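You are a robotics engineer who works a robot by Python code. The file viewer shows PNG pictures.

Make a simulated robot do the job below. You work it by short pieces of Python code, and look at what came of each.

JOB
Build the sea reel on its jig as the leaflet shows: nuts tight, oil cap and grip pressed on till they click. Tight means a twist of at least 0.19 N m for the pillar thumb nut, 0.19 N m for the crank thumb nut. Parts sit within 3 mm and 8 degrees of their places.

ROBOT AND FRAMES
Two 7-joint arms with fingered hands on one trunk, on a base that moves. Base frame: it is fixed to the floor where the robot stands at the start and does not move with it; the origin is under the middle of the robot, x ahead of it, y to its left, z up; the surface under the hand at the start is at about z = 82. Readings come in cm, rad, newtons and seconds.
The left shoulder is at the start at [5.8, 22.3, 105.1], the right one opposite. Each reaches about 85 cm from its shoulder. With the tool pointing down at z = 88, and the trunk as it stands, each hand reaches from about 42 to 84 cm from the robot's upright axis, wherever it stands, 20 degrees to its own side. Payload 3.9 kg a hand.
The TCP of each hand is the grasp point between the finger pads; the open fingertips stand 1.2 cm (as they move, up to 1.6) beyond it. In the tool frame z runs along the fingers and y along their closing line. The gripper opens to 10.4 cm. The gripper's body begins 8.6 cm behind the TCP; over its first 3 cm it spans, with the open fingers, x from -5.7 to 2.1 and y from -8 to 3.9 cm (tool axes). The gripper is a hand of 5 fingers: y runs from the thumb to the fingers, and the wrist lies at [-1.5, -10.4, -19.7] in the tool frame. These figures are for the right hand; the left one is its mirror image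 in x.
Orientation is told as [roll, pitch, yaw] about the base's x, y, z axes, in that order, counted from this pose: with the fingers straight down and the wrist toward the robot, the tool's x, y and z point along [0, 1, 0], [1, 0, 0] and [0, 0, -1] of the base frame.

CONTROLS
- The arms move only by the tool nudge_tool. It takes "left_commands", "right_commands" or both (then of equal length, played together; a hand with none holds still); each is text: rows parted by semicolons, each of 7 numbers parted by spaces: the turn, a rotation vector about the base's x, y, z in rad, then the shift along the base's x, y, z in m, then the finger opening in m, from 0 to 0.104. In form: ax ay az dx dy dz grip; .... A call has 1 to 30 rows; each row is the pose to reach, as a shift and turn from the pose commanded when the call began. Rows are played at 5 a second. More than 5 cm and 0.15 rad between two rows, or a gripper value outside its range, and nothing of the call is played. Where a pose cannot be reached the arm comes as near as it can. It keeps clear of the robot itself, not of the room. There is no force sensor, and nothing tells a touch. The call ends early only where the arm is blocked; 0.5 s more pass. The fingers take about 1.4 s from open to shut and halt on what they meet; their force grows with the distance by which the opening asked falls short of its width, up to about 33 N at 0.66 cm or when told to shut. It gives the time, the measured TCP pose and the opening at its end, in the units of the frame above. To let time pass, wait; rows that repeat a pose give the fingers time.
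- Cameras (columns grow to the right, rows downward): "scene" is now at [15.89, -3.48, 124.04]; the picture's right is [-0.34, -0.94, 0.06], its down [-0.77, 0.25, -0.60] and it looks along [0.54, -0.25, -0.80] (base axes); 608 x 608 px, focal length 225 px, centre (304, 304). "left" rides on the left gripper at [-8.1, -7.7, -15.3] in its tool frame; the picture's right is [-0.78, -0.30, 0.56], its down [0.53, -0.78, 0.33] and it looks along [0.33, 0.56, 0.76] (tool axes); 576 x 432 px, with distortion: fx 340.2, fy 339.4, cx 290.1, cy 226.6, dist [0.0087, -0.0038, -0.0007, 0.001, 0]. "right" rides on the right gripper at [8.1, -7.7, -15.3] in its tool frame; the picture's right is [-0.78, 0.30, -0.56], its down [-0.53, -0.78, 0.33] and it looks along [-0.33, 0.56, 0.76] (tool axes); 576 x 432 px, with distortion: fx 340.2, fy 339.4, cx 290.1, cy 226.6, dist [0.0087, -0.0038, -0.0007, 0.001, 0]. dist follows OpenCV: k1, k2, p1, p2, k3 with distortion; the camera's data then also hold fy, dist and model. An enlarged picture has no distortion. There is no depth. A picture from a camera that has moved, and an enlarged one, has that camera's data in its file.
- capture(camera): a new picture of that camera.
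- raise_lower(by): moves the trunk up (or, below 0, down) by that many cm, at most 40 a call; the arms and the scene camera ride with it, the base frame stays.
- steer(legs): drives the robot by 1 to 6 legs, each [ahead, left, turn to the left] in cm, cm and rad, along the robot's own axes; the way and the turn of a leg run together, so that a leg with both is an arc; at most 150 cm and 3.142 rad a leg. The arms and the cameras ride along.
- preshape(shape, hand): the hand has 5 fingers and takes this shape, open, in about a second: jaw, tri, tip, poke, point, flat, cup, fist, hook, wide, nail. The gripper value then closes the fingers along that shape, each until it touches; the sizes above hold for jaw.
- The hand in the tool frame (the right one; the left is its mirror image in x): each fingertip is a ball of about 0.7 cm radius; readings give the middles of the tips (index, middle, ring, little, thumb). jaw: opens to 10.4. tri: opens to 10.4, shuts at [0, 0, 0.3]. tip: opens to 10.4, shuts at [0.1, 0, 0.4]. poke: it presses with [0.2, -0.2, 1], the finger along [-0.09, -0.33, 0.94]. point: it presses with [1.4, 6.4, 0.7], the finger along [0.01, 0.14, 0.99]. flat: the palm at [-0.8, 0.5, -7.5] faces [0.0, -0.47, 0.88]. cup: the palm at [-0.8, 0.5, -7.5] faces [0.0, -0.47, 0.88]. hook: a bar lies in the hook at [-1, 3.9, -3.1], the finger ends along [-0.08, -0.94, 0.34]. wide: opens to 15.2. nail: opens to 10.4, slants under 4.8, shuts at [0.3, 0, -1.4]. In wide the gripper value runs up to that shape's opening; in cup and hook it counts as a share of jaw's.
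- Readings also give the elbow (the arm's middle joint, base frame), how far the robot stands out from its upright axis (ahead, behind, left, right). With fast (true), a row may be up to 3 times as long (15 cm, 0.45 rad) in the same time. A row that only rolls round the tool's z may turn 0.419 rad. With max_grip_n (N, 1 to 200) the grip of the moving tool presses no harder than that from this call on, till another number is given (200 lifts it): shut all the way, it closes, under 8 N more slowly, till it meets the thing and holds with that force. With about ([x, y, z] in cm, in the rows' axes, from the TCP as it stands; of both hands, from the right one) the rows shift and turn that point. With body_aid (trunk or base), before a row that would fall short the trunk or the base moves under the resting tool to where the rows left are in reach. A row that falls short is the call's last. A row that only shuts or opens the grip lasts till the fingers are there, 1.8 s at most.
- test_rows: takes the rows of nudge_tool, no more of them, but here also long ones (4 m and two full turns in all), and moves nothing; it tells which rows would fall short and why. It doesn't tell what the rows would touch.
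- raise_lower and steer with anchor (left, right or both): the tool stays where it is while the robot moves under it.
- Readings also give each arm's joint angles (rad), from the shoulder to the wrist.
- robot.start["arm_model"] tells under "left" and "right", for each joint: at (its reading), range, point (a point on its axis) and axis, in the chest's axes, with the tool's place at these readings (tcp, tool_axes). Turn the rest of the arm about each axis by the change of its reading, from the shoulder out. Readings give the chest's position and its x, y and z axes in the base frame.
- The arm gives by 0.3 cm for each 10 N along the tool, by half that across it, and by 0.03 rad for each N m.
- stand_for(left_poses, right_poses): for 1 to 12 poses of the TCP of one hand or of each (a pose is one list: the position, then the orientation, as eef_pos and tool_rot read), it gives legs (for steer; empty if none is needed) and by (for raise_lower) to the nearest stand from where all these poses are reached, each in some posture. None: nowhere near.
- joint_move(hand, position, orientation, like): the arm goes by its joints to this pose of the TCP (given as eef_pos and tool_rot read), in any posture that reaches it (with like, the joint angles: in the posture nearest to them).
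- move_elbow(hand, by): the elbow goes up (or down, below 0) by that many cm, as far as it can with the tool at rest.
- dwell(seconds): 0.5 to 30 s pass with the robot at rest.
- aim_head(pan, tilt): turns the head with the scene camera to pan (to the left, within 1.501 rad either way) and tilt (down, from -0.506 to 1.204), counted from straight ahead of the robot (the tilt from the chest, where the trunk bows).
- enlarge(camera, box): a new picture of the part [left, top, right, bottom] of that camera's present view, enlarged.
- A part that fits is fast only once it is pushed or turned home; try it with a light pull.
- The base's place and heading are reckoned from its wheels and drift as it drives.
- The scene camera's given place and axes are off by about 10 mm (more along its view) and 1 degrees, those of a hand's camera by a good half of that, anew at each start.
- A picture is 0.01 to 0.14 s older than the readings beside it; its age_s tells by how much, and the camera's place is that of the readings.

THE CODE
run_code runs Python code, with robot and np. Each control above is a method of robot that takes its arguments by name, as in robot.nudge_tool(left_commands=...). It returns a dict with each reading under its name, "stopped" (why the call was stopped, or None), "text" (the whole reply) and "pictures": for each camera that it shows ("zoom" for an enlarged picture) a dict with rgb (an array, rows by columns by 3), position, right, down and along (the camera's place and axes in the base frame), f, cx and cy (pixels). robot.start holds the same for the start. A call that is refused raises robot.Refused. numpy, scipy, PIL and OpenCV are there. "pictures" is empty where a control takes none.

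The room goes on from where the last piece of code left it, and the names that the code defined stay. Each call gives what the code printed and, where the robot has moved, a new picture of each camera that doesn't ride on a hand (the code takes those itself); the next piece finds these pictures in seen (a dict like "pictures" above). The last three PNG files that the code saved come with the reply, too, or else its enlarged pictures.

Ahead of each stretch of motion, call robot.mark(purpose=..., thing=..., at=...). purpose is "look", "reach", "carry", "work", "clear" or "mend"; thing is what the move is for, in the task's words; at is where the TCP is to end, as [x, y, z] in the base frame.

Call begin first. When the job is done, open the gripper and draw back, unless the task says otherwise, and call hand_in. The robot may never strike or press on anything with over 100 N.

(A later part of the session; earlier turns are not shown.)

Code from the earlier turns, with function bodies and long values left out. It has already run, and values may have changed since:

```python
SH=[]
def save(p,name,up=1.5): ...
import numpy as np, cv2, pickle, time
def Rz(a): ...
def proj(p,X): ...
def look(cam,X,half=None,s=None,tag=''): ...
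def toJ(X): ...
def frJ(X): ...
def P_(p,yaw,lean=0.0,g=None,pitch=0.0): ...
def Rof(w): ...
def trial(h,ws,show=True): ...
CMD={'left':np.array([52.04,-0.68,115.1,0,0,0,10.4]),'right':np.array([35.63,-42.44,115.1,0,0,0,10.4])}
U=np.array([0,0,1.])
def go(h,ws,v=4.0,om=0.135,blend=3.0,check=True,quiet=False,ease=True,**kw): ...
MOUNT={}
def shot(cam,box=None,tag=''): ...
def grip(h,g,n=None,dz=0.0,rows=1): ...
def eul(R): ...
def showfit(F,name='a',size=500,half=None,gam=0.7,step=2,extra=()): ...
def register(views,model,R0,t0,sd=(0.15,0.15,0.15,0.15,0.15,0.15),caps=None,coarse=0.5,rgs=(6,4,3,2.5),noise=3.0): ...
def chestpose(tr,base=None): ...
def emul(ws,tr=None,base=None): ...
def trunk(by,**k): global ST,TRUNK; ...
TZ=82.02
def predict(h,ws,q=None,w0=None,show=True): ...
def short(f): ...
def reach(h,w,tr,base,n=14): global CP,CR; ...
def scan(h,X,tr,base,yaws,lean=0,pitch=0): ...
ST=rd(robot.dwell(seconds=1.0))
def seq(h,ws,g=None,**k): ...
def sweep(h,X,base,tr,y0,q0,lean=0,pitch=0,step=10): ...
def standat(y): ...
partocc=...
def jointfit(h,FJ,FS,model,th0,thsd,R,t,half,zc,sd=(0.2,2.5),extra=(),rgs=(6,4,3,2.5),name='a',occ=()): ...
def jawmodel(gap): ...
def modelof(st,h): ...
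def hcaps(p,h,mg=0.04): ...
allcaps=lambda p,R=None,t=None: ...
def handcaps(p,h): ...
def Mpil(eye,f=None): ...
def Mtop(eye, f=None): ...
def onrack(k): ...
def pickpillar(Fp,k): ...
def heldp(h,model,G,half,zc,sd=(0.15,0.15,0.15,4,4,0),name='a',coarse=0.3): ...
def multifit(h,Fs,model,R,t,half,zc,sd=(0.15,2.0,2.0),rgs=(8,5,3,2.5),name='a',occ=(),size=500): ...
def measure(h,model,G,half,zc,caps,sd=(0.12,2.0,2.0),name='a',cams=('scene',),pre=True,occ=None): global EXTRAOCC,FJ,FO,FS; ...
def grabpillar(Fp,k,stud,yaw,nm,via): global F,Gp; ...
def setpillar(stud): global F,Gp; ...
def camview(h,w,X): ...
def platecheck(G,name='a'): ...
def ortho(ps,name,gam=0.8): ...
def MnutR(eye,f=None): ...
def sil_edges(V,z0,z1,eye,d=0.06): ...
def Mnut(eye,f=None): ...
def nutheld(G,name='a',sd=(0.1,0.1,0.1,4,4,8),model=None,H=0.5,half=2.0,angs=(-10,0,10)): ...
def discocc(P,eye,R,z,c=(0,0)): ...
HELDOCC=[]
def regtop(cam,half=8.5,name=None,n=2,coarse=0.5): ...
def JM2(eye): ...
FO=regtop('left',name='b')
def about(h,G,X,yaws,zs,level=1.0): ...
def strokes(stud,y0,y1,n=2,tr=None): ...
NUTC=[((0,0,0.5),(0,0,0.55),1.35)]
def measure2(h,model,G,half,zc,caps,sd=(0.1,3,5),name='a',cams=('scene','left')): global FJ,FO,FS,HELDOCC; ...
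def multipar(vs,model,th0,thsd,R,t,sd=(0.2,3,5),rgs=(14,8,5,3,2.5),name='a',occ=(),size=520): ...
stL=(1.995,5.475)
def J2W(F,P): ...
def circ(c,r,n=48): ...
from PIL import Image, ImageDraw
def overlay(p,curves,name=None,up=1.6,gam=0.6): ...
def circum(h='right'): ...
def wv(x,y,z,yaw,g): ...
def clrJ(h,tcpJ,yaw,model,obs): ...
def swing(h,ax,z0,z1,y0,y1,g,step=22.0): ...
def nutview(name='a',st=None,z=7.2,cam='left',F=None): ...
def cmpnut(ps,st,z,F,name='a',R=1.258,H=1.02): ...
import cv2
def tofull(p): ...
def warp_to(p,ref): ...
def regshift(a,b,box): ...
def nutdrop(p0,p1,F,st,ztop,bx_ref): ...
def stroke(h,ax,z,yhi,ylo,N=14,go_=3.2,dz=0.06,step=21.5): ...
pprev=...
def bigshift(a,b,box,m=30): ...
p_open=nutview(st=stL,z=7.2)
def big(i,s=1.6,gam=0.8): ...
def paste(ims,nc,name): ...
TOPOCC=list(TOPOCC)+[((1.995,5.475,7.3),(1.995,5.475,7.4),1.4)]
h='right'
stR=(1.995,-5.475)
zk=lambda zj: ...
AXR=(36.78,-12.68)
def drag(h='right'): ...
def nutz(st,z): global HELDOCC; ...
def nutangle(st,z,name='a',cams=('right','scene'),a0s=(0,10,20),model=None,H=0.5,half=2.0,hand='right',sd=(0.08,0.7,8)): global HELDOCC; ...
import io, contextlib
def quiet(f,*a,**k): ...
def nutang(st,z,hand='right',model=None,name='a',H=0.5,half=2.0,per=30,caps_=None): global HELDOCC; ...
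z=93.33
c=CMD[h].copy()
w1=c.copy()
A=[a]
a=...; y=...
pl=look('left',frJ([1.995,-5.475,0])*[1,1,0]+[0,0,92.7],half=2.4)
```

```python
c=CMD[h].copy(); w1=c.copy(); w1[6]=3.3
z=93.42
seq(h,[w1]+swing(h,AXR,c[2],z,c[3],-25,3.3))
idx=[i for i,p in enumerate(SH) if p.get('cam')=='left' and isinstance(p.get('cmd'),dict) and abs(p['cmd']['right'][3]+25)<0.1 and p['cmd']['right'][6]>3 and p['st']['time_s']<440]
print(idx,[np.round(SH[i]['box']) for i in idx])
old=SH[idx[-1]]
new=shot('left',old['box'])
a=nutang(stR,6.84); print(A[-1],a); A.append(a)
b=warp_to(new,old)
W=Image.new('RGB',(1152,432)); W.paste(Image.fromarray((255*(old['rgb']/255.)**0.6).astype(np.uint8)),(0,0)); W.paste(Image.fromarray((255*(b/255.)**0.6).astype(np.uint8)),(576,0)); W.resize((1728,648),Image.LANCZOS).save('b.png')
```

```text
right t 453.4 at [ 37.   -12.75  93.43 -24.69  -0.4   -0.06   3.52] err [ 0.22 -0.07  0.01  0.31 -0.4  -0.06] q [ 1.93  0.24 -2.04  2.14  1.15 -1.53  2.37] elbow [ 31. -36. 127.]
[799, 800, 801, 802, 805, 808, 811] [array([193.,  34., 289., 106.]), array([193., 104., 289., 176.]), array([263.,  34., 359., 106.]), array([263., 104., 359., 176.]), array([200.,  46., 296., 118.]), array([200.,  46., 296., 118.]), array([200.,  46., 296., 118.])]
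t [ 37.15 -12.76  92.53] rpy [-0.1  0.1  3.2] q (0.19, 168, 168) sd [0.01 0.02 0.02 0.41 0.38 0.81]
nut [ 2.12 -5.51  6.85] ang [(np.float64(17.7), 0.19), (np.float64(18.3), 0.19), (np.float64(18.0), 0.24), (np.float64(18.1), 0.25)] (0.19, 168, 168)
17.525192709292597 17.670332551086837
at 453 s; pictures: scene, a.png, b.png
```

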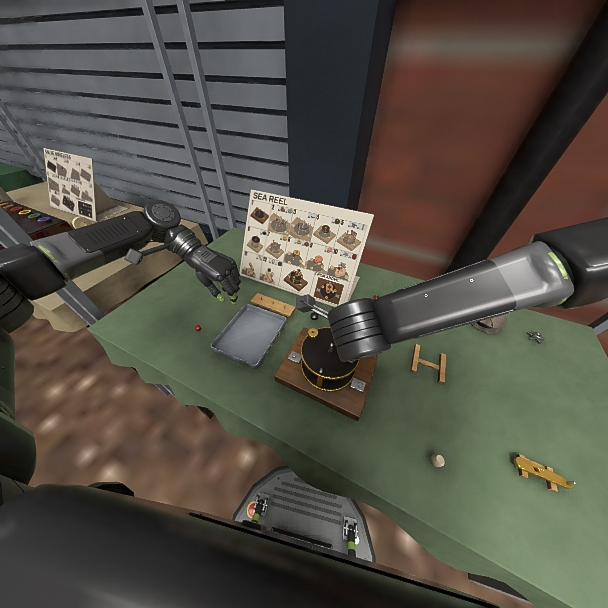

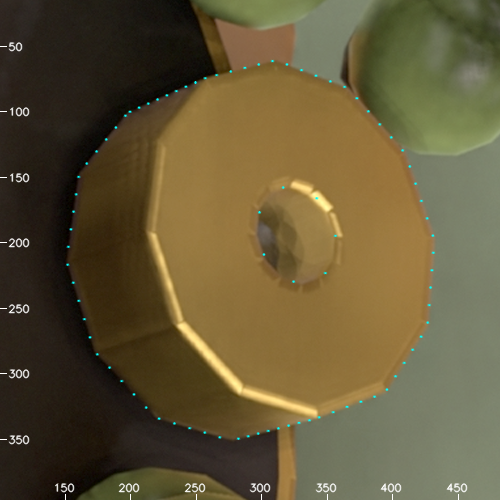

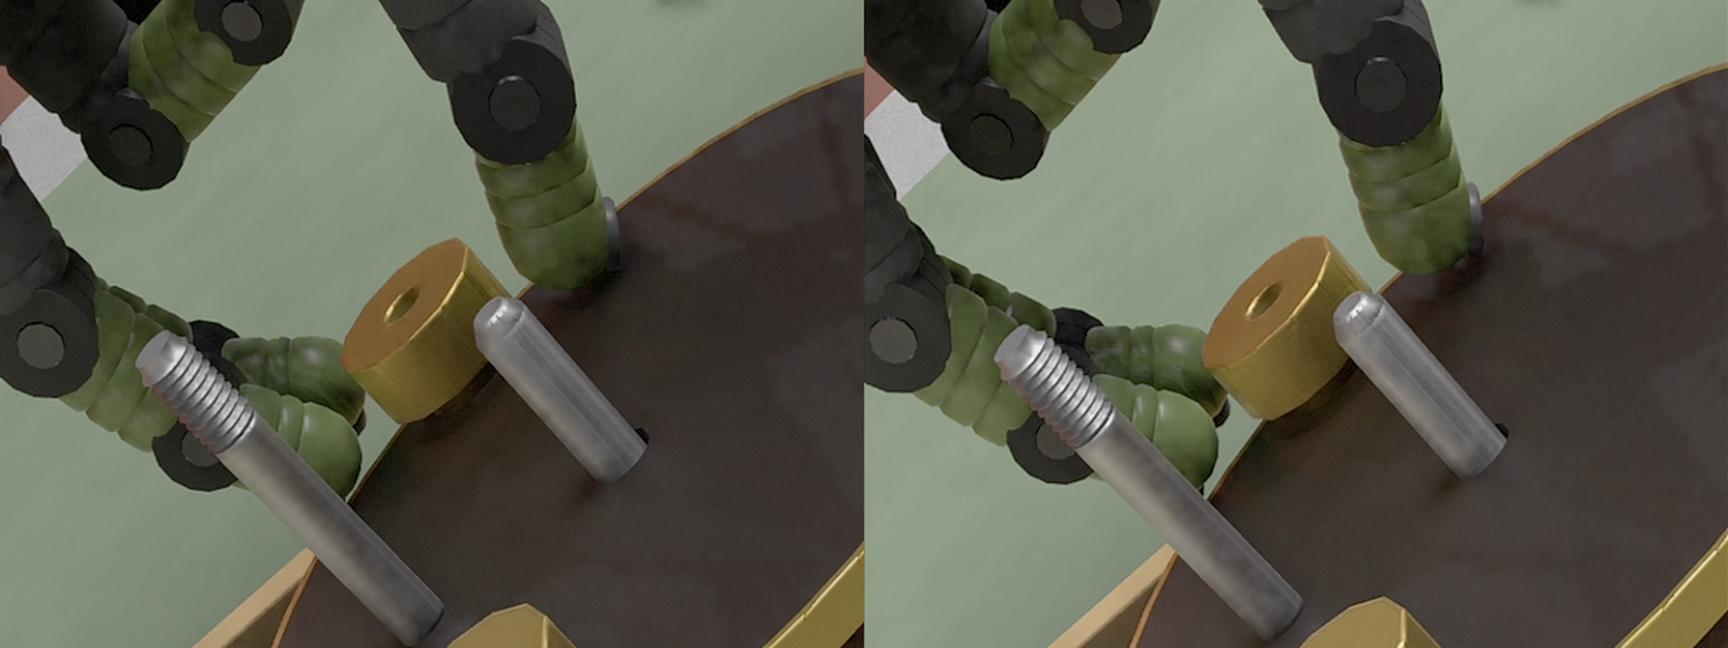

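```python
a_=old['rgb']
s1,q1=regshift(a_,b,(250,184,288,220)); s2,q2=regshift(a_,b,(372,270,440,330)); s3,q3=regshift(a_,b,(320,200,352,235)); s4,q4=regshift(a_,b,(85,215,175,305))
u,v=proj(old,FO['t']+FO['R']@np.array([2,-5.5,7.87]))[:2]; u2,v2=proj(old,FO['t']+FO['R']@np.array([2,-5.5,6.87]))[:2]; ax=np.array([u2-u,v2-v])
print(s1,q1,s2,q2,s3,q3,s4,q4,ax)
for s in (s2,s3,s4): d=s1-s; print('down',d@ax/(ax@ax),'side',(ax[0]*d[1]-ax[1]*d[0])/(ax@ax))
W=Image.new('RGB',(1600,800))
for k,I in enumerate((a_,b)):
    W.paste(Image.fromarray((255*(I[150:330,200:380]/255.)**0.45).astype(np.uint8)).resize((800,800),Image.LANCZOS),(800*k,0))
W.save('a.png')
```

```text
[-1.806 -1.827] 0.9759716 [-2.917 -3.862] 0.9933867 [-2.715 -3.771] 0.98589545 [-3.312 -4.209] 0.9596006 [31.518 35.049]
down 0.04787719281816452 side 0.011344266526069126
down 0.04358251377128407 side 0.013244011698888588
down 0.05894779396529211 side 0.010030229693265393
at 453 s; pictures: a.png
```

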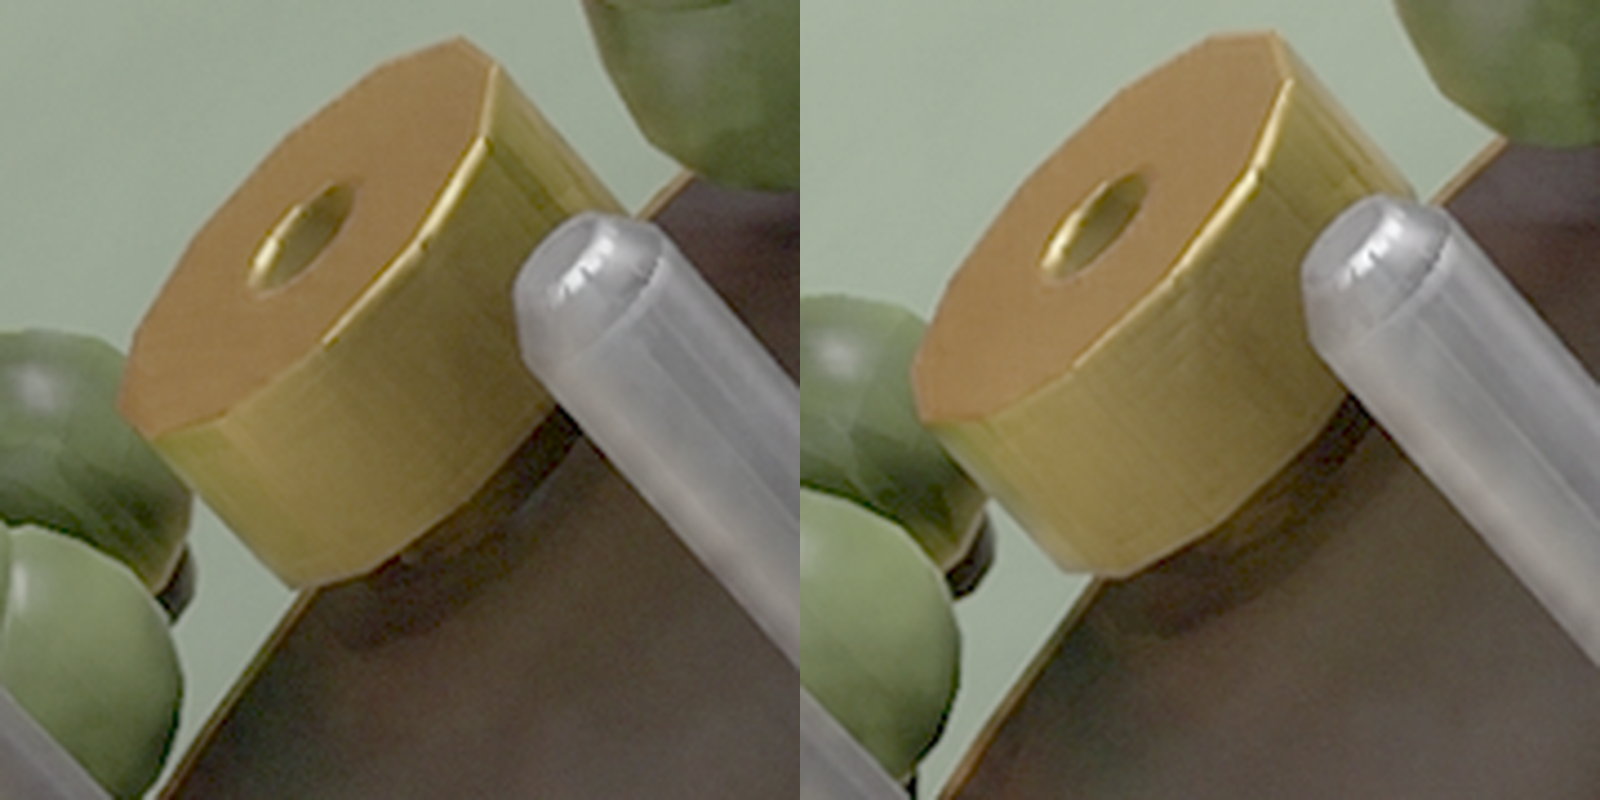

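```python
seq(h,swing(h,AXR,z,z,-25,60,3.3)+[wv(AXR[0],AXR[1],z,60,0)]*3,max_grip_n=18)
print(circum(),ST['right_fingertips'])
y=60
for k in range(6):
    seq(h,swing(h,AXR,z,z,y,y-22,0,step=11)); y-=22
    a=nutang(stR,6.82); d=(a-A[-1]+26)%30-26; A.append(a)
    print('  moved',round(d,1),circum(),drag())
    if d>-8 or abs(drag()[0])>0.7: break
```

```text
right t 456.4 at [ 36.89 -12.7   93.62  59.99   0.17   0.17   1.84] err [ 0.11 -0.02  0.2  -0.01  0.17  0.17] q [ 2.2   0.48 -2.46  2.13  1.12 -0.26  0.88] elbow [ 25. -44. 133.]
(array([-0.12 ,  0.032]), np.float64(1.7460173494529585), np.float64(0.38999999999999996)) [[0.87, 1.47, 0.43], [-1.0, 1.54, 0.41], [-2.53, -0.7, -6.32], [-3.61, -0.72, -6.81], [0.0, -1.71, 0.33]]
right t 457.3 at [ 36.81 -12.66  93.51  38.22  -0.06  -0.06   1.71] err [ 0.03  0.02  0.09  0.22 -0.06 -0.06] q [ 2.    0.58 -2.19  2.23  0.86 -0.76  1.34] elbow [ 26. -47. 128.]
t [ 37.02 -12.65  92.64] rpy [-0.1 -0.3 18.7] q (0.21, 78, 78) sd [0.03 0.01 0.03 0.45 0.45 1.3 ]
nut [ 2.01 -5.5   6.84] ang [(np.float64(2.4), 0.21), (np.float64(3.0), 0.24), (np.float64(3.4), 0.24), (np.float64(4.0), 0.24)] (0.21, 78, 78)
  moved -15.3 (array([-0.257, -0.013]), np.float64(1.7087495333675224), np.float64(0.33)) (-0.18, array([0.03, 0.02, 0.09]))
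right t 458.1 at [ 36.85 -12.68  93.53  16.27   0.23  -0.23   1.52] err [ 0.07  0.    0.11  0.27  0.23 -0.23] q [ 1.94  0.5  -2.11  2.27  0.83 -1.1   1.75] elbow [ 28. -44. 127.]
t [ 37.03 -12.76  92.54] rpy [ 0.1 -0.5  1.7] q (0.21, 79, 79) sd [0.02 0.01 0.03 0.43 0.46 1.33]
nut [ 2.02 -5.51  6.86] ang [(np.float64(16.3), 0.21), (np.float64(17.1), 0.25), (np.float64(17.6), 0.25), (np.float64(18.3), 0.27)] (0.21, 79, 79)
  moved -16.1 (array([-0.206, -0.029]), np.float64(1.6909194576796165), np.float64(0.3566666666666667)) (-0.18, array([0.07, 0.  , 0.11]))
right t 458.9 at [ 36.9  -12.65  93.43  -5.79   0.    -0.34   1.51] err [ 0.12  0.03  0.01  0.21  0.   -0.34] q [ 1.89  0.37 -2.05  2.23  0.94 -1.39  2.1 ] elbow [ 30. -40. 127.]
t [ 37.04 -12.74  92.51] rpy [  0.   -0.1 -12. ] q (0.16, 76, 77) sd [0.02 0.02 0.03 0.43 0.46 1.23]
nut [ 2.12 -5.5   6.83] ang [(np.float64(2.2), 0.16), (np.float64(1.3), 0.22), (np.float64(1.6), 0.24), (np.float64(1.9), 0.24)] (0.16, 76, 77)
  moved -14.1 (array([0.001, 0.043]), np.float64(1.7113104495323204), np.float64(0.31333333333333335)) (-0.36, array([0.12, 0.03, 0.01]))
right t 459.7 at [ 36.9  -12.63  93.42 -27.62   0.     0.06   1.5 ] err [0.12 0.05 0.   0.38 0.   0.06] q [ 1.85  0.26 -1.99  2.12  1.13 -1.6   2.39] elbow [ 31. -37. 126.]
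t [ 37.04 -12.7   92.48] rpy [-0.   0.2 -1.2] q (0.2, 78, 78) sd [0.01 0.02 0.03 0.43 0.46 1.24]
nut [ 2.12 -5.52  6.84] ang [(np.float64(13.5), 0.2), (np.float64(15.3), 0.2), (np.float64(14.9), 0.21), (np.float64(16.2), 0.21)] (0.2, 78, 78)
  moved -18.7 (array([ 0.101, -0.003]), np.float64(1.691050629768863), np.float64(0.29333333333333333)) (-0.36, array([0.12, 0.05, 0.  ]))
right t 460.6 at [ 36.95 -12.81  93.5  -49.73  -0.34   0.06   1.52] err [ 0.17 -0.13  0.08  0.27 -0.34  0.06] q [ 1.79  0.18 -1.93  1.98  1.32 -1.78  2.65] elbow [ 32. -34. 124.]
t [ 37.06 -12.78  92.46] rpy [ 0.1  0.2 -3.1] q (0.45, 79, 79) sd [0.01 0.03 0.04 0.45 0.45 1.39]
nut [ 2.04 -5.48  6.86] ang [(np.float64(11.1), 0.45), (np.float64(6.8), 0.48), (np.float64(8.0), 0.48), (np.float64(1.1), 0.64)] (0.45, 79, 79)
  moved -2.4 (array([ 0.08 , -0.011]), np.float64(1.6792559192432448), np.float64(0.32)) (0.04, array([ 0.17, -0.13,  0.08]))
at 461 s; pictures: scene, a.png
```

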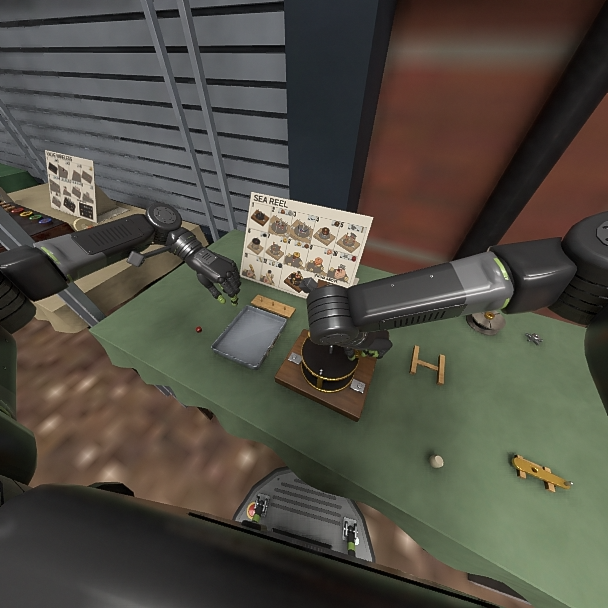

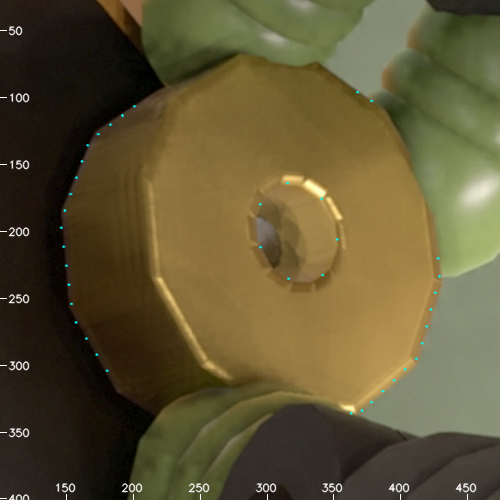

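```python
c=CMD[h].copy(); w1=c.copy(); w1[6]=3.3
seq(h,[w1]+swing(h,AXR,c[2],z,c[3],30,3.3),max_grip_n=26)
a=nutang(stR,6.83); print('open',A[-2:],a); A.append(a)
seq(h,[wv(AXR[0],AXR[1],z,30,0)]*3)
print(circum(),ST['right_fingertips'])
y=30
for k in range(4):
    seq(h,swing(h,AXR,z,z,y,y-20,0,step=10)); y-=20
    a=nutang(stR,6.83); d=(a-A[-1]+25)%30-25; A.append(a)
    print('  moved',round(d,1),circum(),drag())
    if d>-5 or abs(drag()[0])>0.7: break
```

```text
right t 463.0 at [ 36.89 -12.64  93.4   30.08   0.    -0.11   3.3 ] err [ 0.11  0.04 -0.02  0.08  0.   -0.11] q [ 1.97  0.56 -2.15  2.26  0.83 -0.9   1.5 ] elbow [ 27. -46. 127.]
t [ 37.03 -12.63  92.54] rpy [ 0.3 -0.3 -6. ] q (0.18, 168, 168) sd [0.02 0.01 0.02 0.38 0.41 0.78]
nut [ 2.01 -5.49  6.87] ang [(np.float64(7.9), 0.18), (np.float64(8.5), 0.2), (np.float64(8.2), 0.24), (np.float64(8.3), 0.24)] (0.18, 168, 168)
open [np.float64(13.519187032507118), np.float64(11.131679307353028)] 7.881264436429608
right t 464.8 at [ 36.77 -12.64  93.51  30.08   0.06  -0.23   1.59] err [-0.01  0.04  0.09  0.08  0.06 -0.23] q [ 1.96  0.56 -2.15  2.26  0.82 -0.89  1.51] elbow [ 27. -46. 127.]
(array([-0.229,  0.117]), np.float64(1.7259440646971482), np.float64(0.2733333333333333)) [[0.79, 1.51, 0.38], [-1.04, 1.64, 0.21], [-2.41, -0.69, -6.27], [-3.63, -0.62, -6.81], [-0.05, -1.6, 0.23]]
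right t 465.7 at [ 36.83 -12.54  93.46  10.26   0.06  -0.11   1.46] err [ 0.05  0.14  0.04  0.26  0.06 -0.11] q [ 1.91  0.46 -2.09  2.26  0.85 -1.2   1.85] elbow [ 29. -43. 127.]
t [ 37.11 -12.72  92.45] rpy [-0.  -0.7 -5.2] q (0.21, 66, 66) sd [0.02 0.02 0.03 0.45 0.47 1.44]
nut [ 2.08 -5.5   6.87] ang [(np.float64(8.8), 0.21), (np.float64(6.8), 0.24), (np.float64(7.6), 0.24), (np.float64(8.1), 0.24)] (0.21, 66, 66)
  moved 0.9 (array([-0.355,  0.13 ]), np.float64(1.6581995994448815), np.float64(0.2833333333333333)) (-0.52, array([0.05, 0.14, 0.04]))
at 466 s; pictures: scene, a.png
```

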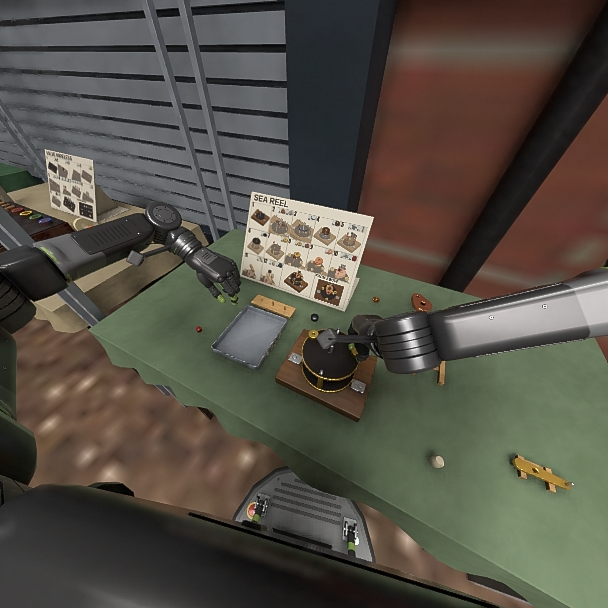

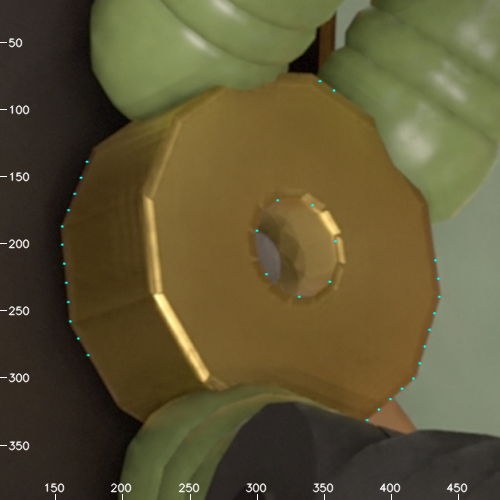

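```python
print(ST['right_fingertips'])
c=CMD[h].copy(); w1=c.copy(); w1[6]=3.3
seq(h,[w1]+swing(h,AXR,c[2],z,c[3],40,3.3),max_grip_n=200)
a=nutang(stR,6.85); print('open',A[-2:],a); A.append(a)
seq(h,[wv(AXR[0],AXR[1],z,40,0)]*3)
print(circum(),ST['right_fingertips'])
seq(h,swing(h,AXR,z,z,40,-4,0,step=22.1))
a=nutang(stR,6.85); d=(a-A[-1]+25)%30-25; A.append(a)
print('  moved',round(d,1),circum(),drag(),ST['right_fingertips'])
```

```text
[[0.83, 1.29, 0.4], [-1.04, 1.64, 0.21], [-2.53, -0.36, -6.65], [-3.72, -0.5, -7.08], [-0.52, -1.52, 0.24]]
right t 467.9 at [ 36.95 -12.69  93.63  40.11   0.    -0.29   3.47] err [ 0.17 -0.01  0.21  0.11  0.   -0.29] q [ 1.98  0.6  -2.19  2.22  0.86 -0.73  1.3 ] elbow [ 26. -47. 128.]
t [ 37.02 -12.79  92.57] rpy [ 0.  -0.3 -6.2] q (0.23, 168, 168) sd [0.02 0.   0.02 0.38 0.41 0.85]
nut [ 2.   -5.49  6.85] ang [(np.float64(7.5), 0.23), (np.float64(8.2), 0.23), (np.float64(7.7), 0.24), (np.float64(8.0), 0.24)] (0.23, 168, 168)
open [np.float64(7.881264436429608), np.float64(8.761582204911473)] 7.520049878703107
right t 469.8 at [ 36.77 -12.55  93.48  40.22   0.11  -0.46   1.34] err [-0.01  0.13  0.06  0.22  0.11 -0.46] q [ 1.98  0.6  -2.19  2.22  0.86 -0.73  1.3 ] elbow [ 26. -47. 128.]
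(array([-0.3  , -0.031]), np.float64(1.6645053694233862), np.float64(0.37000000000000005)) [[0.42, 1.47, 0.4], [-0.85, 1.54, 0.43], [-2.51, -0.73, -6.28], [-3.61, -0.66, -6.84], [-0.01, -1.67, 0.28]]
right t 470.7 at [ 36.91 -12.67  93.41  -3.78   0.17  -0.11   1.1 ] err [ 0.13  0.01 -0.01  0.22  0.17 -0.11] q [ 1.88  0.38 -2.05  2.23  0.92 -1.37  2.07] elbow [ 30. -41. 127.]
t [ 36.98 -12.91  92.57] rpy [ 0.  -0.1 -7.1] q (0.21, 60, 60) sd [0.02 0.02 0.03 0.44 0.47 1.56]
nut [ 2.1  -5.49  6.85] ang [(np.float64(7.5), 0.21), (np.float64(8.0), 0.23), (np.float64(8.3), 0.25), (np.float64(9.1), 0.25)] (0.21, 60, 60)
  moved -0.1 (array([ 0.065, -0.048]), np.float64(1.6572780949917487), np.float64(0.20333333333333337)) (-0.88, array([ 0.13,  0.01, -0.01])) [[1.25, 1.11, 0.32], [-0.84, 1.34, 0.25], [-2.5, -0.4, -6.53], [-3.73, -0.54, -7.0], [-0.88, -1.41, 0.04]]
at 471 s; pictures: scene, a.png
```

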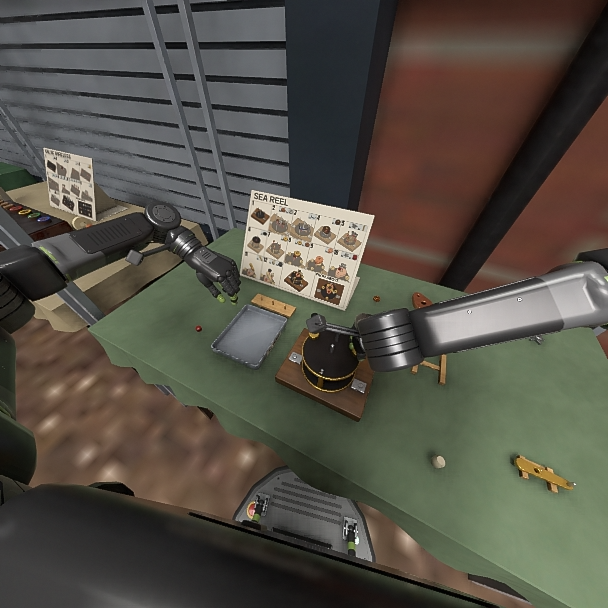

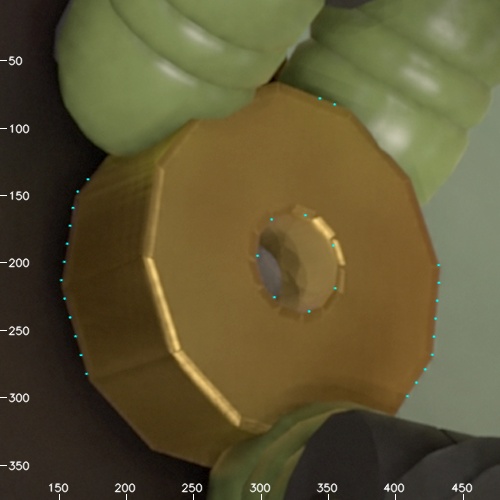

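```python
new=shot('left',p_open['box']); b=warp_to(new,p_open)
print(nutdrop(p_open,new,FO,stL,7.87,(20,10,130,90)), nutdrop(pprev,new,FO,stL,7.87,(20,10,130,90)))
u,v=proj(p_open,FO['t']+FO['R']@np.array([2,5.46,7.3]))[:2]; u=int(u); v=int(v)
W=Image.new('RGB',(1950,650))
for k,I in enumerate((warp_to(pprev,p_open),p_open['rgb'],b)):
    g=I[v-70:v+90,u-70:u+90].astype(np.float32).mean(2)
    hp=g-cv2.GaussianBlur(g,(0,0),4); hp=np.clip(128+hp*14,0,255).astype(np.uint8)
    W.paste(Image.fromarray(hp).resize((650,650),Image.LANCZOS).convert('RGB'),(650*k,0))
W.save('a.png')
```

```text
(0.0023234813624480742, -0.002368909756574247, 0.98, 0.99) (-0.005039242067004967, 0.005146013175744279, 0.96, 0.99)
at 471 s; pictures: a.png
```

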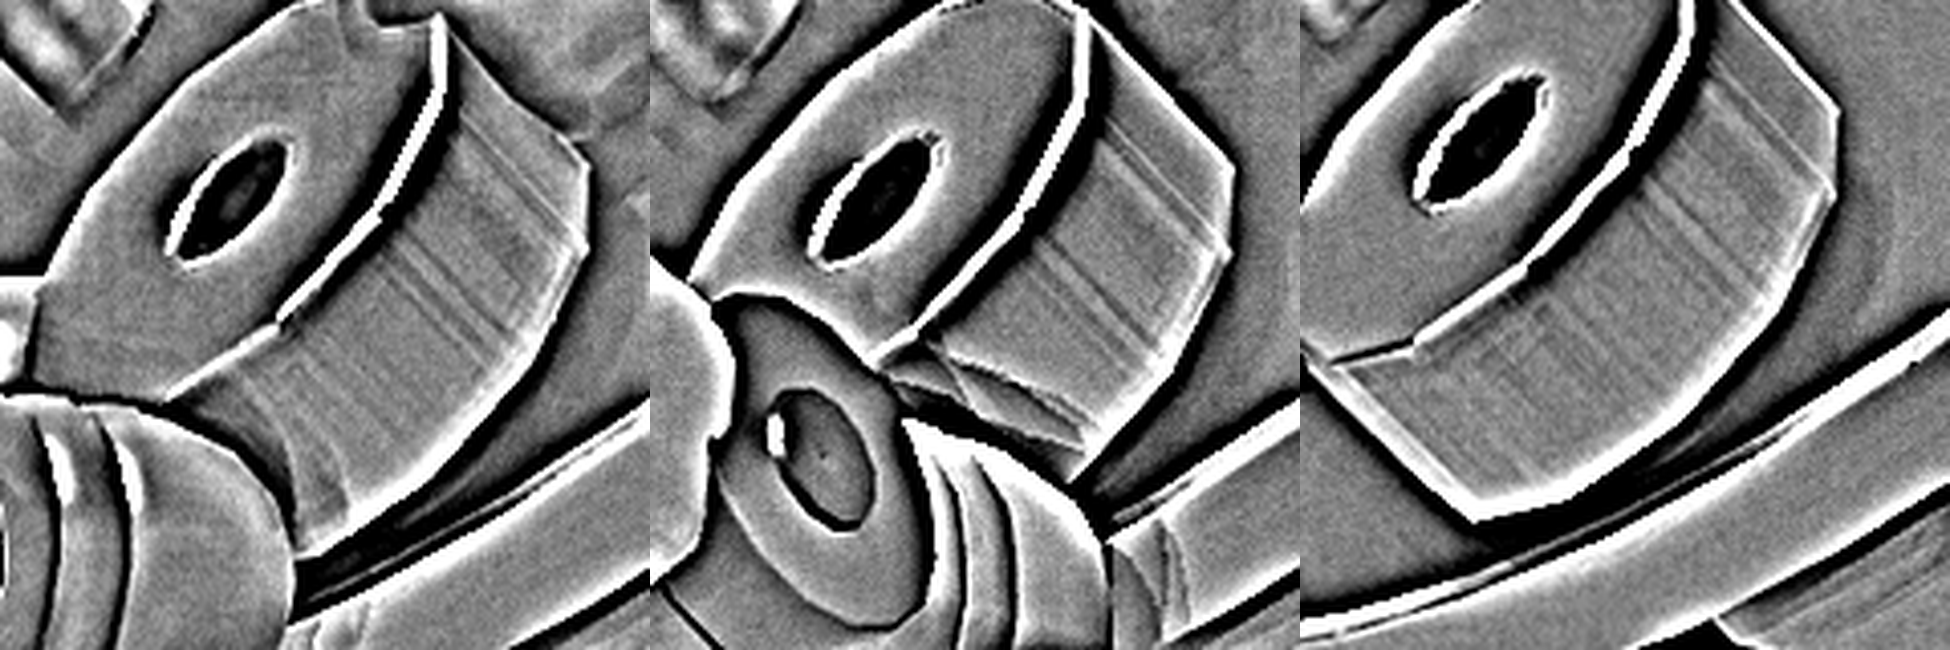

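```python
for f in (camview,reach,scan,emul,trunk,Rof,handcaps,frJ): print(f.__name__,short(f))
print(ST['chest position'],ST['trunk travel left (down, up)'])
```

```text
camview Rof + NULL w call1 =>R, R; MOUNT h [] 0 [] @ =>Rc, w; None 3 binary_slice R MOUNT h [] 1 [] @ + =>tc; np .atleast_2d + NULL|self X call1 tc - Rc @ =>Pc; np .round + NULL|self np .c_ 290 340 Pc None None : 0 L2 [] * Pc None None : 2 L2 [] / + 227 340 Pc None None : 1 L2 [] * Pc None None : 2 L2 [] / + np .linalg .norm + NULL|self Pc 1 ('axis',) call_kw L3 [] call1 tc .round + NULL|self call0 L2 RET;
reach chestpose + NULL tr, base call2 unpack_sequence =>CR; =>CP; build_map =>G; sols + NULL h, w n call3 get_iter for_iter unpack_sequence =>m, q; =>e; q 1 [] np .pi 2 / bool(>) if_false 'A' jump_forward 'B' q 5 [] 0 bool(>) if_false '+' jump_forward '-' + =>k; k, G contains_op if_true m, G k [] 0 [] bool(>) if_true jump_backward m, q e L3 G, k store_subscr jump_backward end_for pop_top G RET;
scan '' =>s; yaws get_iter for_iter =>y; reach + NULL h P_ + NULL X, y lean None pitch call5 tr, base 10 ('n',) call_kw =>G; s ' | %d:' y % ',' .join + NULL|self <fn> make_function sorted + NULL G .items + NULL|self call0 call1 get_iter call0 call1 + += =>s; jump_backward end_for pop_top s RET;
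emul chestpose + NULL TRUNK call1 unpack_sequence =>R1, t1; chestpose + NULL tr if_not_none TRUNK jump_forward tr base call2 unpack_sequence =>R2, t2; R1, R2 .T @ =>Q; L0 =>out, base; if_not_none 0 jump_forward np .degrees + NULL|self base 2 [] ST 'robot x, y, heading' [] 2 [] - call1 =>dth; ws get_iter for_iter =>w; wfromR + NULL Q Rof + NULL w call1 @ w 3 [] dth - call2 unpack_sequence =>y, l; =>pt, out; .append + NULL|self P_ + NULL Q, w None 3 binary_slice t2 - @ t1 + y, l None pt call5 call1 pop_top jump_backward end_for pop_top out RET;
trunk robot .raise_lower () 'by' by build_map k dict_merge call_function_ex =>r; rd + NULL r call1 =>ST; TRUNK by += =>TRUNK; r 'stopped' [] to_bool if_false print + NULL 'STOPPED' r 'stopped' [] call2 pop_top CMD get_iter for_iter =>h; k .get + NULL|self 'anchor' call1 h 'both' L2 contains_op if_false CMD h [] 2 copy copy [] by += swap swap store_subscr stat + NULL h call1 pop_top jump_backward end_for pop_top print + NULL ST 'chest position' [] ST 'trunk travel left (down, up)' [] call2 pop_top return_const None
Rof Rz + NULL np .radians + NULL|self w 3 [] call1 call1 Rot .from_rotvec + NULL|self 0 np .radians + NULL|self w 5 [] call1 0 L3 call1 .as_matrix + NULL|self call0 @ Rot .from_rotvec + NULL|self np .radians + NULL|self w 4 [] call1 0 0 L3 call1 .as_matrix + NULL|self call0 @ R0T @ RET;
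handcaps hcaps + NULL p, h call2 p 'cam' [] h bool(!=) if_false L0 + RET; fingercaps + NULL p call1 + RET;
frJ np .array + NULL|self X float call2 Rz + NULL JA call1 .T @ np .r_ JC 0 L2 [] + RET;
[-3.78, -7.47, 118.77] [-30.0, 9.2]
at 471 s; pictures: none, as the robot has not moved
```

```python
print(chestpose(11)[1],chestpose(12)[1],chestpose(3)[1]); 
TRUNK=12.2
def JW(P): # jig xy + absolute z
    return frJ(np.array(P,float))
tg=np.array([[x,y,TZ+0.8] for x in (28,34,40,44,47,50) for y in (6,15,25,35,44)]); tgW=frJ(tg)
def boardblock(cJ,P):
    # board plane: x' = 23 + 0.53*(z-TZ), y' 2.9..46, z up to 108.7
    f=lambda Q: Q[...,0]-23-0.53*(Q[...,2]-TZ)
    a=f(cJ); b=f(P); s=a/(a-b+1e-9); X=cJ+s[:,None]*(P-cJ)
    return (s>0)&(s<1)&(X[:,1]>2)&(X[:,1]<47)&(X[:,2]<109.5)
from matplotlib.path import Path as MP
```

```text
[ -4.081  -8.08  116.986] [ -4.384  -8.08  118.007] [ -1.659  -8.08  108.814]
Traceback (most recent call last):
  File "code261", line 11, in <module>
    from matplotlib.path import Path as MP
ModuleNotFoundError: No module named 'matplotlib'
at 471 s; pictures: none, as the robot has not moved
```

```python
TRUNK=12.5
handpoly=(np.array([(921,330),(720,232),(640,232),(520,300),(455,380),(420,520),(440,590),(600,625),(740,560),(790,691),(921,691)])/1.6).astype(np.float32)
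def visfrac(w):
    uv,tc=camview('right',w,tgW)
    R=Rof(w); Rc=R@MOUNT['right'][0]; tcc=w[:3]+R@MOUNT['right'][1]; front=((tgW-tcc)@Rc)[:,2]>0
    ok=front&(uv[:,0]>8)&(uv[:,0]<568)&(uv[:,1]>8)&(uv[:,1]<424)
    ok&=np.array([cv2.pointPolygonTest(handpoly,(float(u),float(v)),False)<0 for u,v in uv[:,:2]])
    cJ=toJ(tcc); ok&=~boardblock(cJ,tg)
    return ok,tcc
rng=np.random.default_rng(0); C=[]
for k in range(6000):
    w=np.array([rng.uniform(56,76),rng.uniform(-40,-18),rng.uniform(88,102),rng.uniform(20,110),rng.uniform(-30,45),rng.uniform(-45,30),3.5])
    if toJ(w[:3])[1]>-9: continue
    ok,tc=visfrac(w)
    if ok.mean()>0.75:
        wr=w[:3]+Rof(w)@np.array([-1.5,-10.4,-19.7]); C.append((np.linalg.norm(wr-np.array([1,-30,116])),ok.mean(),w,tc))
C.sort(key=lambda c:c[0]); print(len(C))
for c in C[:25]: print(round(c[0],1),round(c[1],2),c[2].round(0),c[3].round(0))
```

```text
673
52.4 0.77 [ 56. -35.  90.  73. -23. -42.   4.] [ 40. -43.  93.]
52.8 0.77 [ 59. -39.  93.  65. -18. -32.   4.] [ 42. -46.  99.]
53.3 0.77 [ 61. -39.  92.  33.   7. -44.   4.] [ 44. -43.  98.]
54.4 0.77 [ 62. -29.  89.  71. -23. -34.   4.] [ 46. -37.  94.]
54.9 0.77 [ 61. -40.  93.  39.   6. -45.   4.] [ 44. -45.  99.]
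54.9 0.77 [ 62. -37.  98.  75. -26. -30.   4.] [ 46. -45. 104.]
55.0 0.77 [ 61. -39.  92.  30.  14. -44.   4.] [ 45. -44.  99.]
55.1 0.8 [ 64. -34.  90.  76. -29. -18.   4.] [ 47. -41.  96.]
55.2 0.77 [ 65. -33.  99.  72. -26. -37.   4.] [ 48. -40. 102.]
55.5 0.77 [ 60. -37.  97.  74. -20. -40.   4.] [ 44. -46. 100.]
55.9 0.77 [ 64. -37.  89.  62. -20. -25.   4.] [ 47. -42.  96.]
55.9 0.8 [ 63. -38.  91.  24.  20. -43.   4.] [ 46. -42.  98.]
56.0 0.8 [ 64. -34.  94.  67. -19. -39.   4.] [ 47. -42.  98.]
56.1 0.77 [ 63. -38. 100.  78. -28. -26.   4.] [ 47. -46. 105.]
56.1 0.77 [ 64. -36.  92.  34.  11. -28.   4.] [ 49. -40. 103.]
56.3 0.77 [ 66. -34. 100.  70. -25. -38.   4.] [ 49. -41. 103.]
56.4 0.77 [ 63. -37.  95.  78. -23.  -6.   4.] [ 48. -42. 106.]
56.4 0.77 [ 66. -31.  92.  27.  20. -44.   4.] [ 49. -36.  99.]
56.5 0.77 [ 67. -33.  95.  53. -12. -38.   4.] [ 50. -38. 100.]
56.5 0.77 [ 64. -38.  97.  65. -17. -29.   4.] [ 48. -44. 104.]
56.6 0.8 [ 62. -34.  92.  63. -10. -43.   4.] [ 46. -42.  97.]
56.6 0.77 [ 58. -33.  88.  25.  38. -14.   4.] [ 49. -40. 103.]
56.8 0.77 [ 65. -29.  99.  84. -28. -32.   4.] [ 49. -39. 103.]
56.8 0.87 [ 63. -38.  89.  74. -26. -24.   4.] [ 46. -45.  95.]
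57.0 0.77 [ 62. -38. 100.  88. -29. -15.   4.] [ 47. -47. 107.]
at 471 s; pictures: none, as the robot has not moved
```

```python
C=[]
for k in range(12000):
    w=np.array([rng.uniform(60,76),rng.uniform(-36,-22),rng.uniform(90,100),rng.uniform(20,90),rng.uniform(-10,30),rng.uniform(-30,5),3.5])
    if toJ(w[:3])[1]>-10: continue
    ok,tc=visfrac(w)
    if ok.mean()>0.86:
        wr=w[:3]+Rof(w)@np.array([-1.5,-10.4,-19.7]); C.append((np.linalg.norm(wr-np.array([1,-30,116])),ok.mean(),w,tc))
C.sort(key=lambda c:c[0]); print(len(C))
for c in C[:14]:
    ws=[P_([AXR[0],AXR[1],100],0,0,3.5),c[2]]
    o=predict('right',ws,show=False)
    print(round(c[0],1),round(c[1],2),c[2].round(0),c[3].round(0),all(x[2] for x in o),o[-1][1].round(1))
```

```text
1139
60.7 0.87 [ 66. -36.  90.  26.  28. -23.   4.] [ 53. -42. 103.] True [ 1.5  0.5 -2.5  0.4  0.7  1.   1.8]
60.8 0.87 [ 68. -34.  90.  26.  25. -28.   4.] [ 54. -40. 102.] True [ 1.4  0.5 -2.4  0.4  0.7  0.9  1.7]
61.3 0.87 [ 67. -34.  92.  29.  25. -26.   4.] [ 54. -40. 104.] True [ 1.5  0.4 -2.5  0.3  0.7  1.1  1.8]
61.6 0.87 [ 66. -36.  90.  24.  28. -12.   4.] [ 56. -40. 105.] True [ 1.3  0.4 -1.4  0.2  2.5 -1.1 -0.9]
61.9 0.87 [ 68. -35.  91.  47.   5. -21.   4.] [ 54. -40. 104.] False [ 1.4  0.4 -2.   0.1 -0.   1.1  1.7]
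62.2 0.87 [ 68. -35.  91.  23.  29. -28.   4.] [ 55. -41. 102.] False [ 1.3  0.3 -2.5  0.1  0.8  1.1  1.9]
62.3 0.87 [ 67. -36.  91.  37.  18. -19.   4.] [ 55. -41. 105.] False [ 1.4  0.3 -1.4  0.1  2.5 -1.2 -1.3]
62.4 0.87 [ 67. -35.  91.  30.  27. -29.   4.] [ 54. -42. 102.] False [ 1.3  0.4 -2.5  0.1  0.8  1.2  1.8]
62.5 0.87 [ 68. -33.  91.  32.  25. -30.   4.] [ 54. -40. 102.] False [ 1.3  0.3 -2.5  0.1  0.8  1.2  1.7]
62.6 0.87 [ 68. -30.  92.  32.  27. -24.   4.] [ 56. -38. 104.] False [ 1.4  0.3 -2.5  0.1  0.7  1.2  1.9]
62.7 0.87 [ 69. -34.  91.  23.  28. -17.   4.] [ 57. -39. 105.] False [ 1.3  0.3 -1.3  0.1  2.4 -1.1 -1. ]
62.7 0.87 [ 67. -32.  94.  62.  -1. -27.   4.] [ 54. -40. 104.] False [ 1.4  0.3 -2.4  0.1  0.5  1.3  1.4]
62.7 0.87 [ 69. -33.  92.  46.   6. -20.   4.] [ 56. -37. 104.] False [ 1.4  0.3 -1.3  0.1  2.4 -1.1 -1.4]
62.7 0.87 [ 68. -35.  94.  64.  -6. -25.   4.] [ 53. -43. 103.] False [ 1.4  0.4 -1.3  0.1  2.5 -1.3 -1.7]
at 471 s; pictures: none, as the robot has not moved
```

```python
print(short(chestpose))
C=[]
for k in range(9000):
    w=np.array([rng.uniform(60,76),rng.uniform(-36,-22),rng.uniform(90,98),rng.uniform(30,80),rng.uniform(0,25),rng.uniform(-15,5),3.5])
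    if toJ(w[:3])[1]>-10: continue
    ok,tc=visfrac(w)
    if ok.mean()>0.83:
        wr=w[:3]+Rof(w)@np.array([-1.5,-10.4,-19.7]); C.append((np.linalg.norm(wr-np.array([4,-30,108])),ok.mean(),w,tc))
C.sort(key=lambda c:c[0]); print(len(C))
for c in C[:12]:
    G=reach('right',c[2],3,None,n=8)
    print(round(c[0],1),round(c[1],2),c[2].round(0),c[3].round(0),{k:(round(v[0],2),v[1].round(1)) for k,v in G.items() if k=='B-'})
```

```text
base if_not_none ST 'robot x, y, heading' [] jump_forward base =>base; tr 14.0 / =>f; 0.168 -0.1446 min + NULL f 1.15 call2 * + =>pit; np .array + NULL|self 1.39 -4.24 min + NULL f 1.15 call2 * + -0.12 105.75 14.3 f * + L3 call1 =>p; Rz + NULL base 2 [] call1 =>Q; Q Rot .from_rotvec + NULL|self 0 pit 0 L3 call1 .as_matrix + NULL|self call0 @ Q, p @ np .r_ base None 2 binary_slice 0 L2 [] + L2 RET;
1095
57.8 0.83 [ 64. -34.  90.  40.  22. -15.   4.] [ 54. -40. 105.] {'B-': (np.float64(0.58), array([ 1.3,  0.5, -0.4,  0.8,  1.5, -1.4, -0.6]))}
59.3 0.83 [ 63. -35.  92.  45.  23. -15.   4.] [ 54. -42. 107.] {'B-': (np.float64(0.53), array([ 1.4,  0.5, -0.6,  0.7,  1.7, -1.5, -0.8]))}
59.8 0.83 [ 63. -35.  91.  47.  23.  -9.   4.] [ 54. -41. 107.] {'B-': (np.float64(0.49), array([ 1.5,  0.5, -0.7,  0.6,  1.7, -1.5, -0.8]))}
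59.9 0.83 [ 68. -33.  94.  33.  25. -15.   4.] [ 57. -39. 109.] {'B-': (np.float64(0.54), array([ 1.4,  0.4, -0.2,  0.6,  1.3, -1.4, -0.6]))}
60.0 0.83 [ 63. -33.  92.  50.  22. -12.   4.] [ 54. -40. 107.] {'B-': (np.float64(0.53), array([ 1.6,  0.6, -1.2,  0.6,  2.2, -1.4, -0.9]))}
60.0 0.83 [ 63. -35.  90.  62.   9. -10.   4.] [ 53. -42. 105.] {'B-': (np.float64(0.49), array([ 1.7,  0.6, -1.5,  0.6,  2.4, -1.3, -1.2]))}
60.3 0.83 [ 65. -34.  94.  40.  25. -11.   4.] [ 56. -40. 110.] {'B-': (np.float64(0.45), array([ 1.5,  0.4, -0.3,  0.5,  1.3, -1.6, -0.7]))}
60.3 0.87 [ 63. -36.  91.  51.  20. -15.   4.] [ 54. -43. 106.] {'B-': (np.float64(0.34), array([ 1.4,  0.4, -0.1,  0.5,  1.2, -1.7, -1. ]))}
60.3 0.83 [ 66. -36.  94.  63.   0. -13.   4.] [ 54. -42. 107.] {'B-': (np.float64(0.48), array([ 1.5,  0.4, -0.4,  0.5,  1.4, -1.5, -1.2]))}
60.4 0.83 [ 68. -32.  93.  54.   6. -15.   4.] [ 56. -38. 106.] {'B-': (np.float64(0.45), array([ 1.5,  0.4, -0.5,  0.5,  1.4, -1.4, -1. ]))}
60.6 0.87 [ 68. -30.  90.  42.  19. -14.   4.] [ 58. -36. 105.] {'B-': (np.float64(0.42), array([ 1.5,  0.4, -0.5,  0.5,  1.5, -1.3, -0.8]))}
60.7 0.87 [ 66. -36.  92.  44.  17. -14.   4.] [ 56. -41. 107.] {'B-': (np.float64(0.42), array([ 1.6,  0.5, -1.1,  0.5,  2. , -1.3, -0.9]))}
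at 471 s; pictures: none, as the robot has not moved
```

```python
TOPOCC=list(TOPOCC)+[((2.02,-5.5,7.3),(2.02,-5.5,7.4),1.4)]; STUDS_FREE=['stF']
robot.mark(purpose='clear',thing='pillar thumb nut',at=[AXR[0],AXR[1],100])
grip(h,3.6,200)
WL=P_([67,-30,91.5],45,18,3.6,-14)
robot.mark(purpose='look',thing='pillar thumb nut',at=[67,-30,91.5])
go(h,[P_([AXR[0]+0.2,AXR[1]-0.5,100],-2,0,3.6),P_([52,-27,102],25,5,3.6,-5)])
trunk(-9.5,anchor='left')
o=predict(h,[WL]); print(trial(h,[WL],show=False)[1])
```

```text
right t 472.8 at [ 36.86 -12.71  93.42  -3.95  -0.17   0.06   3.73] err [ 0.08 -0.03  0.    0.05 -0.17  0.06] q [ 1.88  0.38 -2.05  2.23  0.93 -1.37  2.06] elbow [ 30. -41. 127.]
   tips [[0.9, 2.5, 0.38], [-0.86, 2.52, 0.35], [-2.55, -0.75, -5.52], [-3.62, -0.74, -6.22], [-0.03, -2.72, 0.27]] chest [-3.91, -7.59, 118.64]
right t 475.5 at [ 52.09 -27.1  102.01  24.98   4.87  -5.27   3.66] err [ 0.09 -0.1   0.01 -0.02 -0.13 -0.27] q [ 1.99  0.92 -2.02  1.79  1.49 -0.68  0.54] elbow [ 20. -55. 126.]
   tips [[0.85, 2.47, 0.42], [-0.86, 2.52, 0.35], [-2.55, -0.75, -5.52], [-3.62, -0.74, -6.22], [-0.03, -2.59, 0.33]] chest [-3.89, -7.71, 118.64]
left t 477.7 at [  43.22   21.11   96.13 -102.04    0.    -12.26    2.27] err [ 0.22  0.11  0.13 -0.04  0.   -0.26] q [ 1.7   1.12 -1.42  1.47  2.4  -1.57 -1.37] elbow [ 19.  43. 109.]
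right t 477.7 at [ 52.19 -26.97  92.73  24.98   4.87  -5.27   3.66] err [ 0.19  0.03  0.23 -0.02 -0.13 -0.27] q [ 1.43  0.98 -1.14  1.9   1.24 -1.12  0.49] elbow [ 22. -56. 104.]
[-1.22, -7.77, 108.78] [-20.5, 18.7]
right ok True lowest elbow [ 27. -51. 102.] end q [ 1.51  0.5  -0.98  0.59  1.9  -1.27 -0.79] end elbow [ 32. -44. 104.]
every row is in reach
at 478 s; pictures: scene
```

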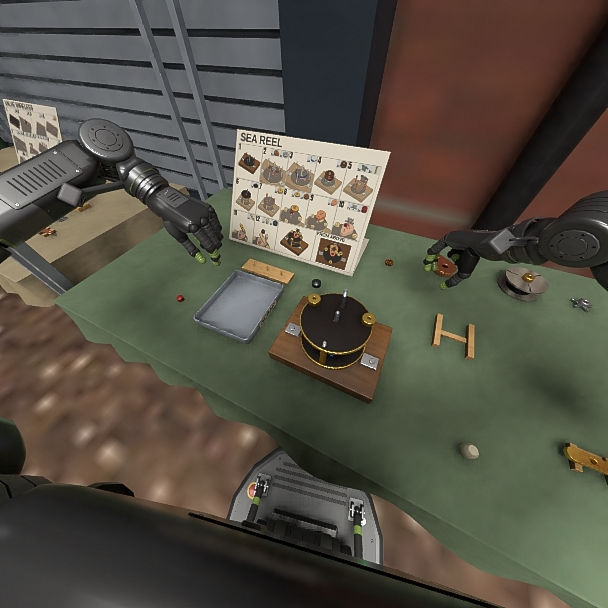

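```python
TRUNK=3.0
go(h,[WL])
pw=shot('right'); 
I=overlay(pw,[(tgW,'red')],'a',up=2.4,gam=0.8)
```

```text
right t 479.2 at [ 67.03 -29.96  91.51  45.15  18.05 -14.04   3.66] err [ 0.03  0.04  0.01  0.15  0.05 -0.04] q [ 1.49  0.5  -0.93  0.61  1.87 -1.28 -0.78] elbow [ 32. -44. 104.]
   tips [[0.85, 2.47, 0.42], [-0.86, 2.52, 0.35], [-2.55, -0.75, -5.52], [-3.62, -0.74, -6.22], [-0.03, -2.59, 0.33]] chest [-1.11, -7.67, 109.02]
at 479 s; pictures: scene, a.png
```

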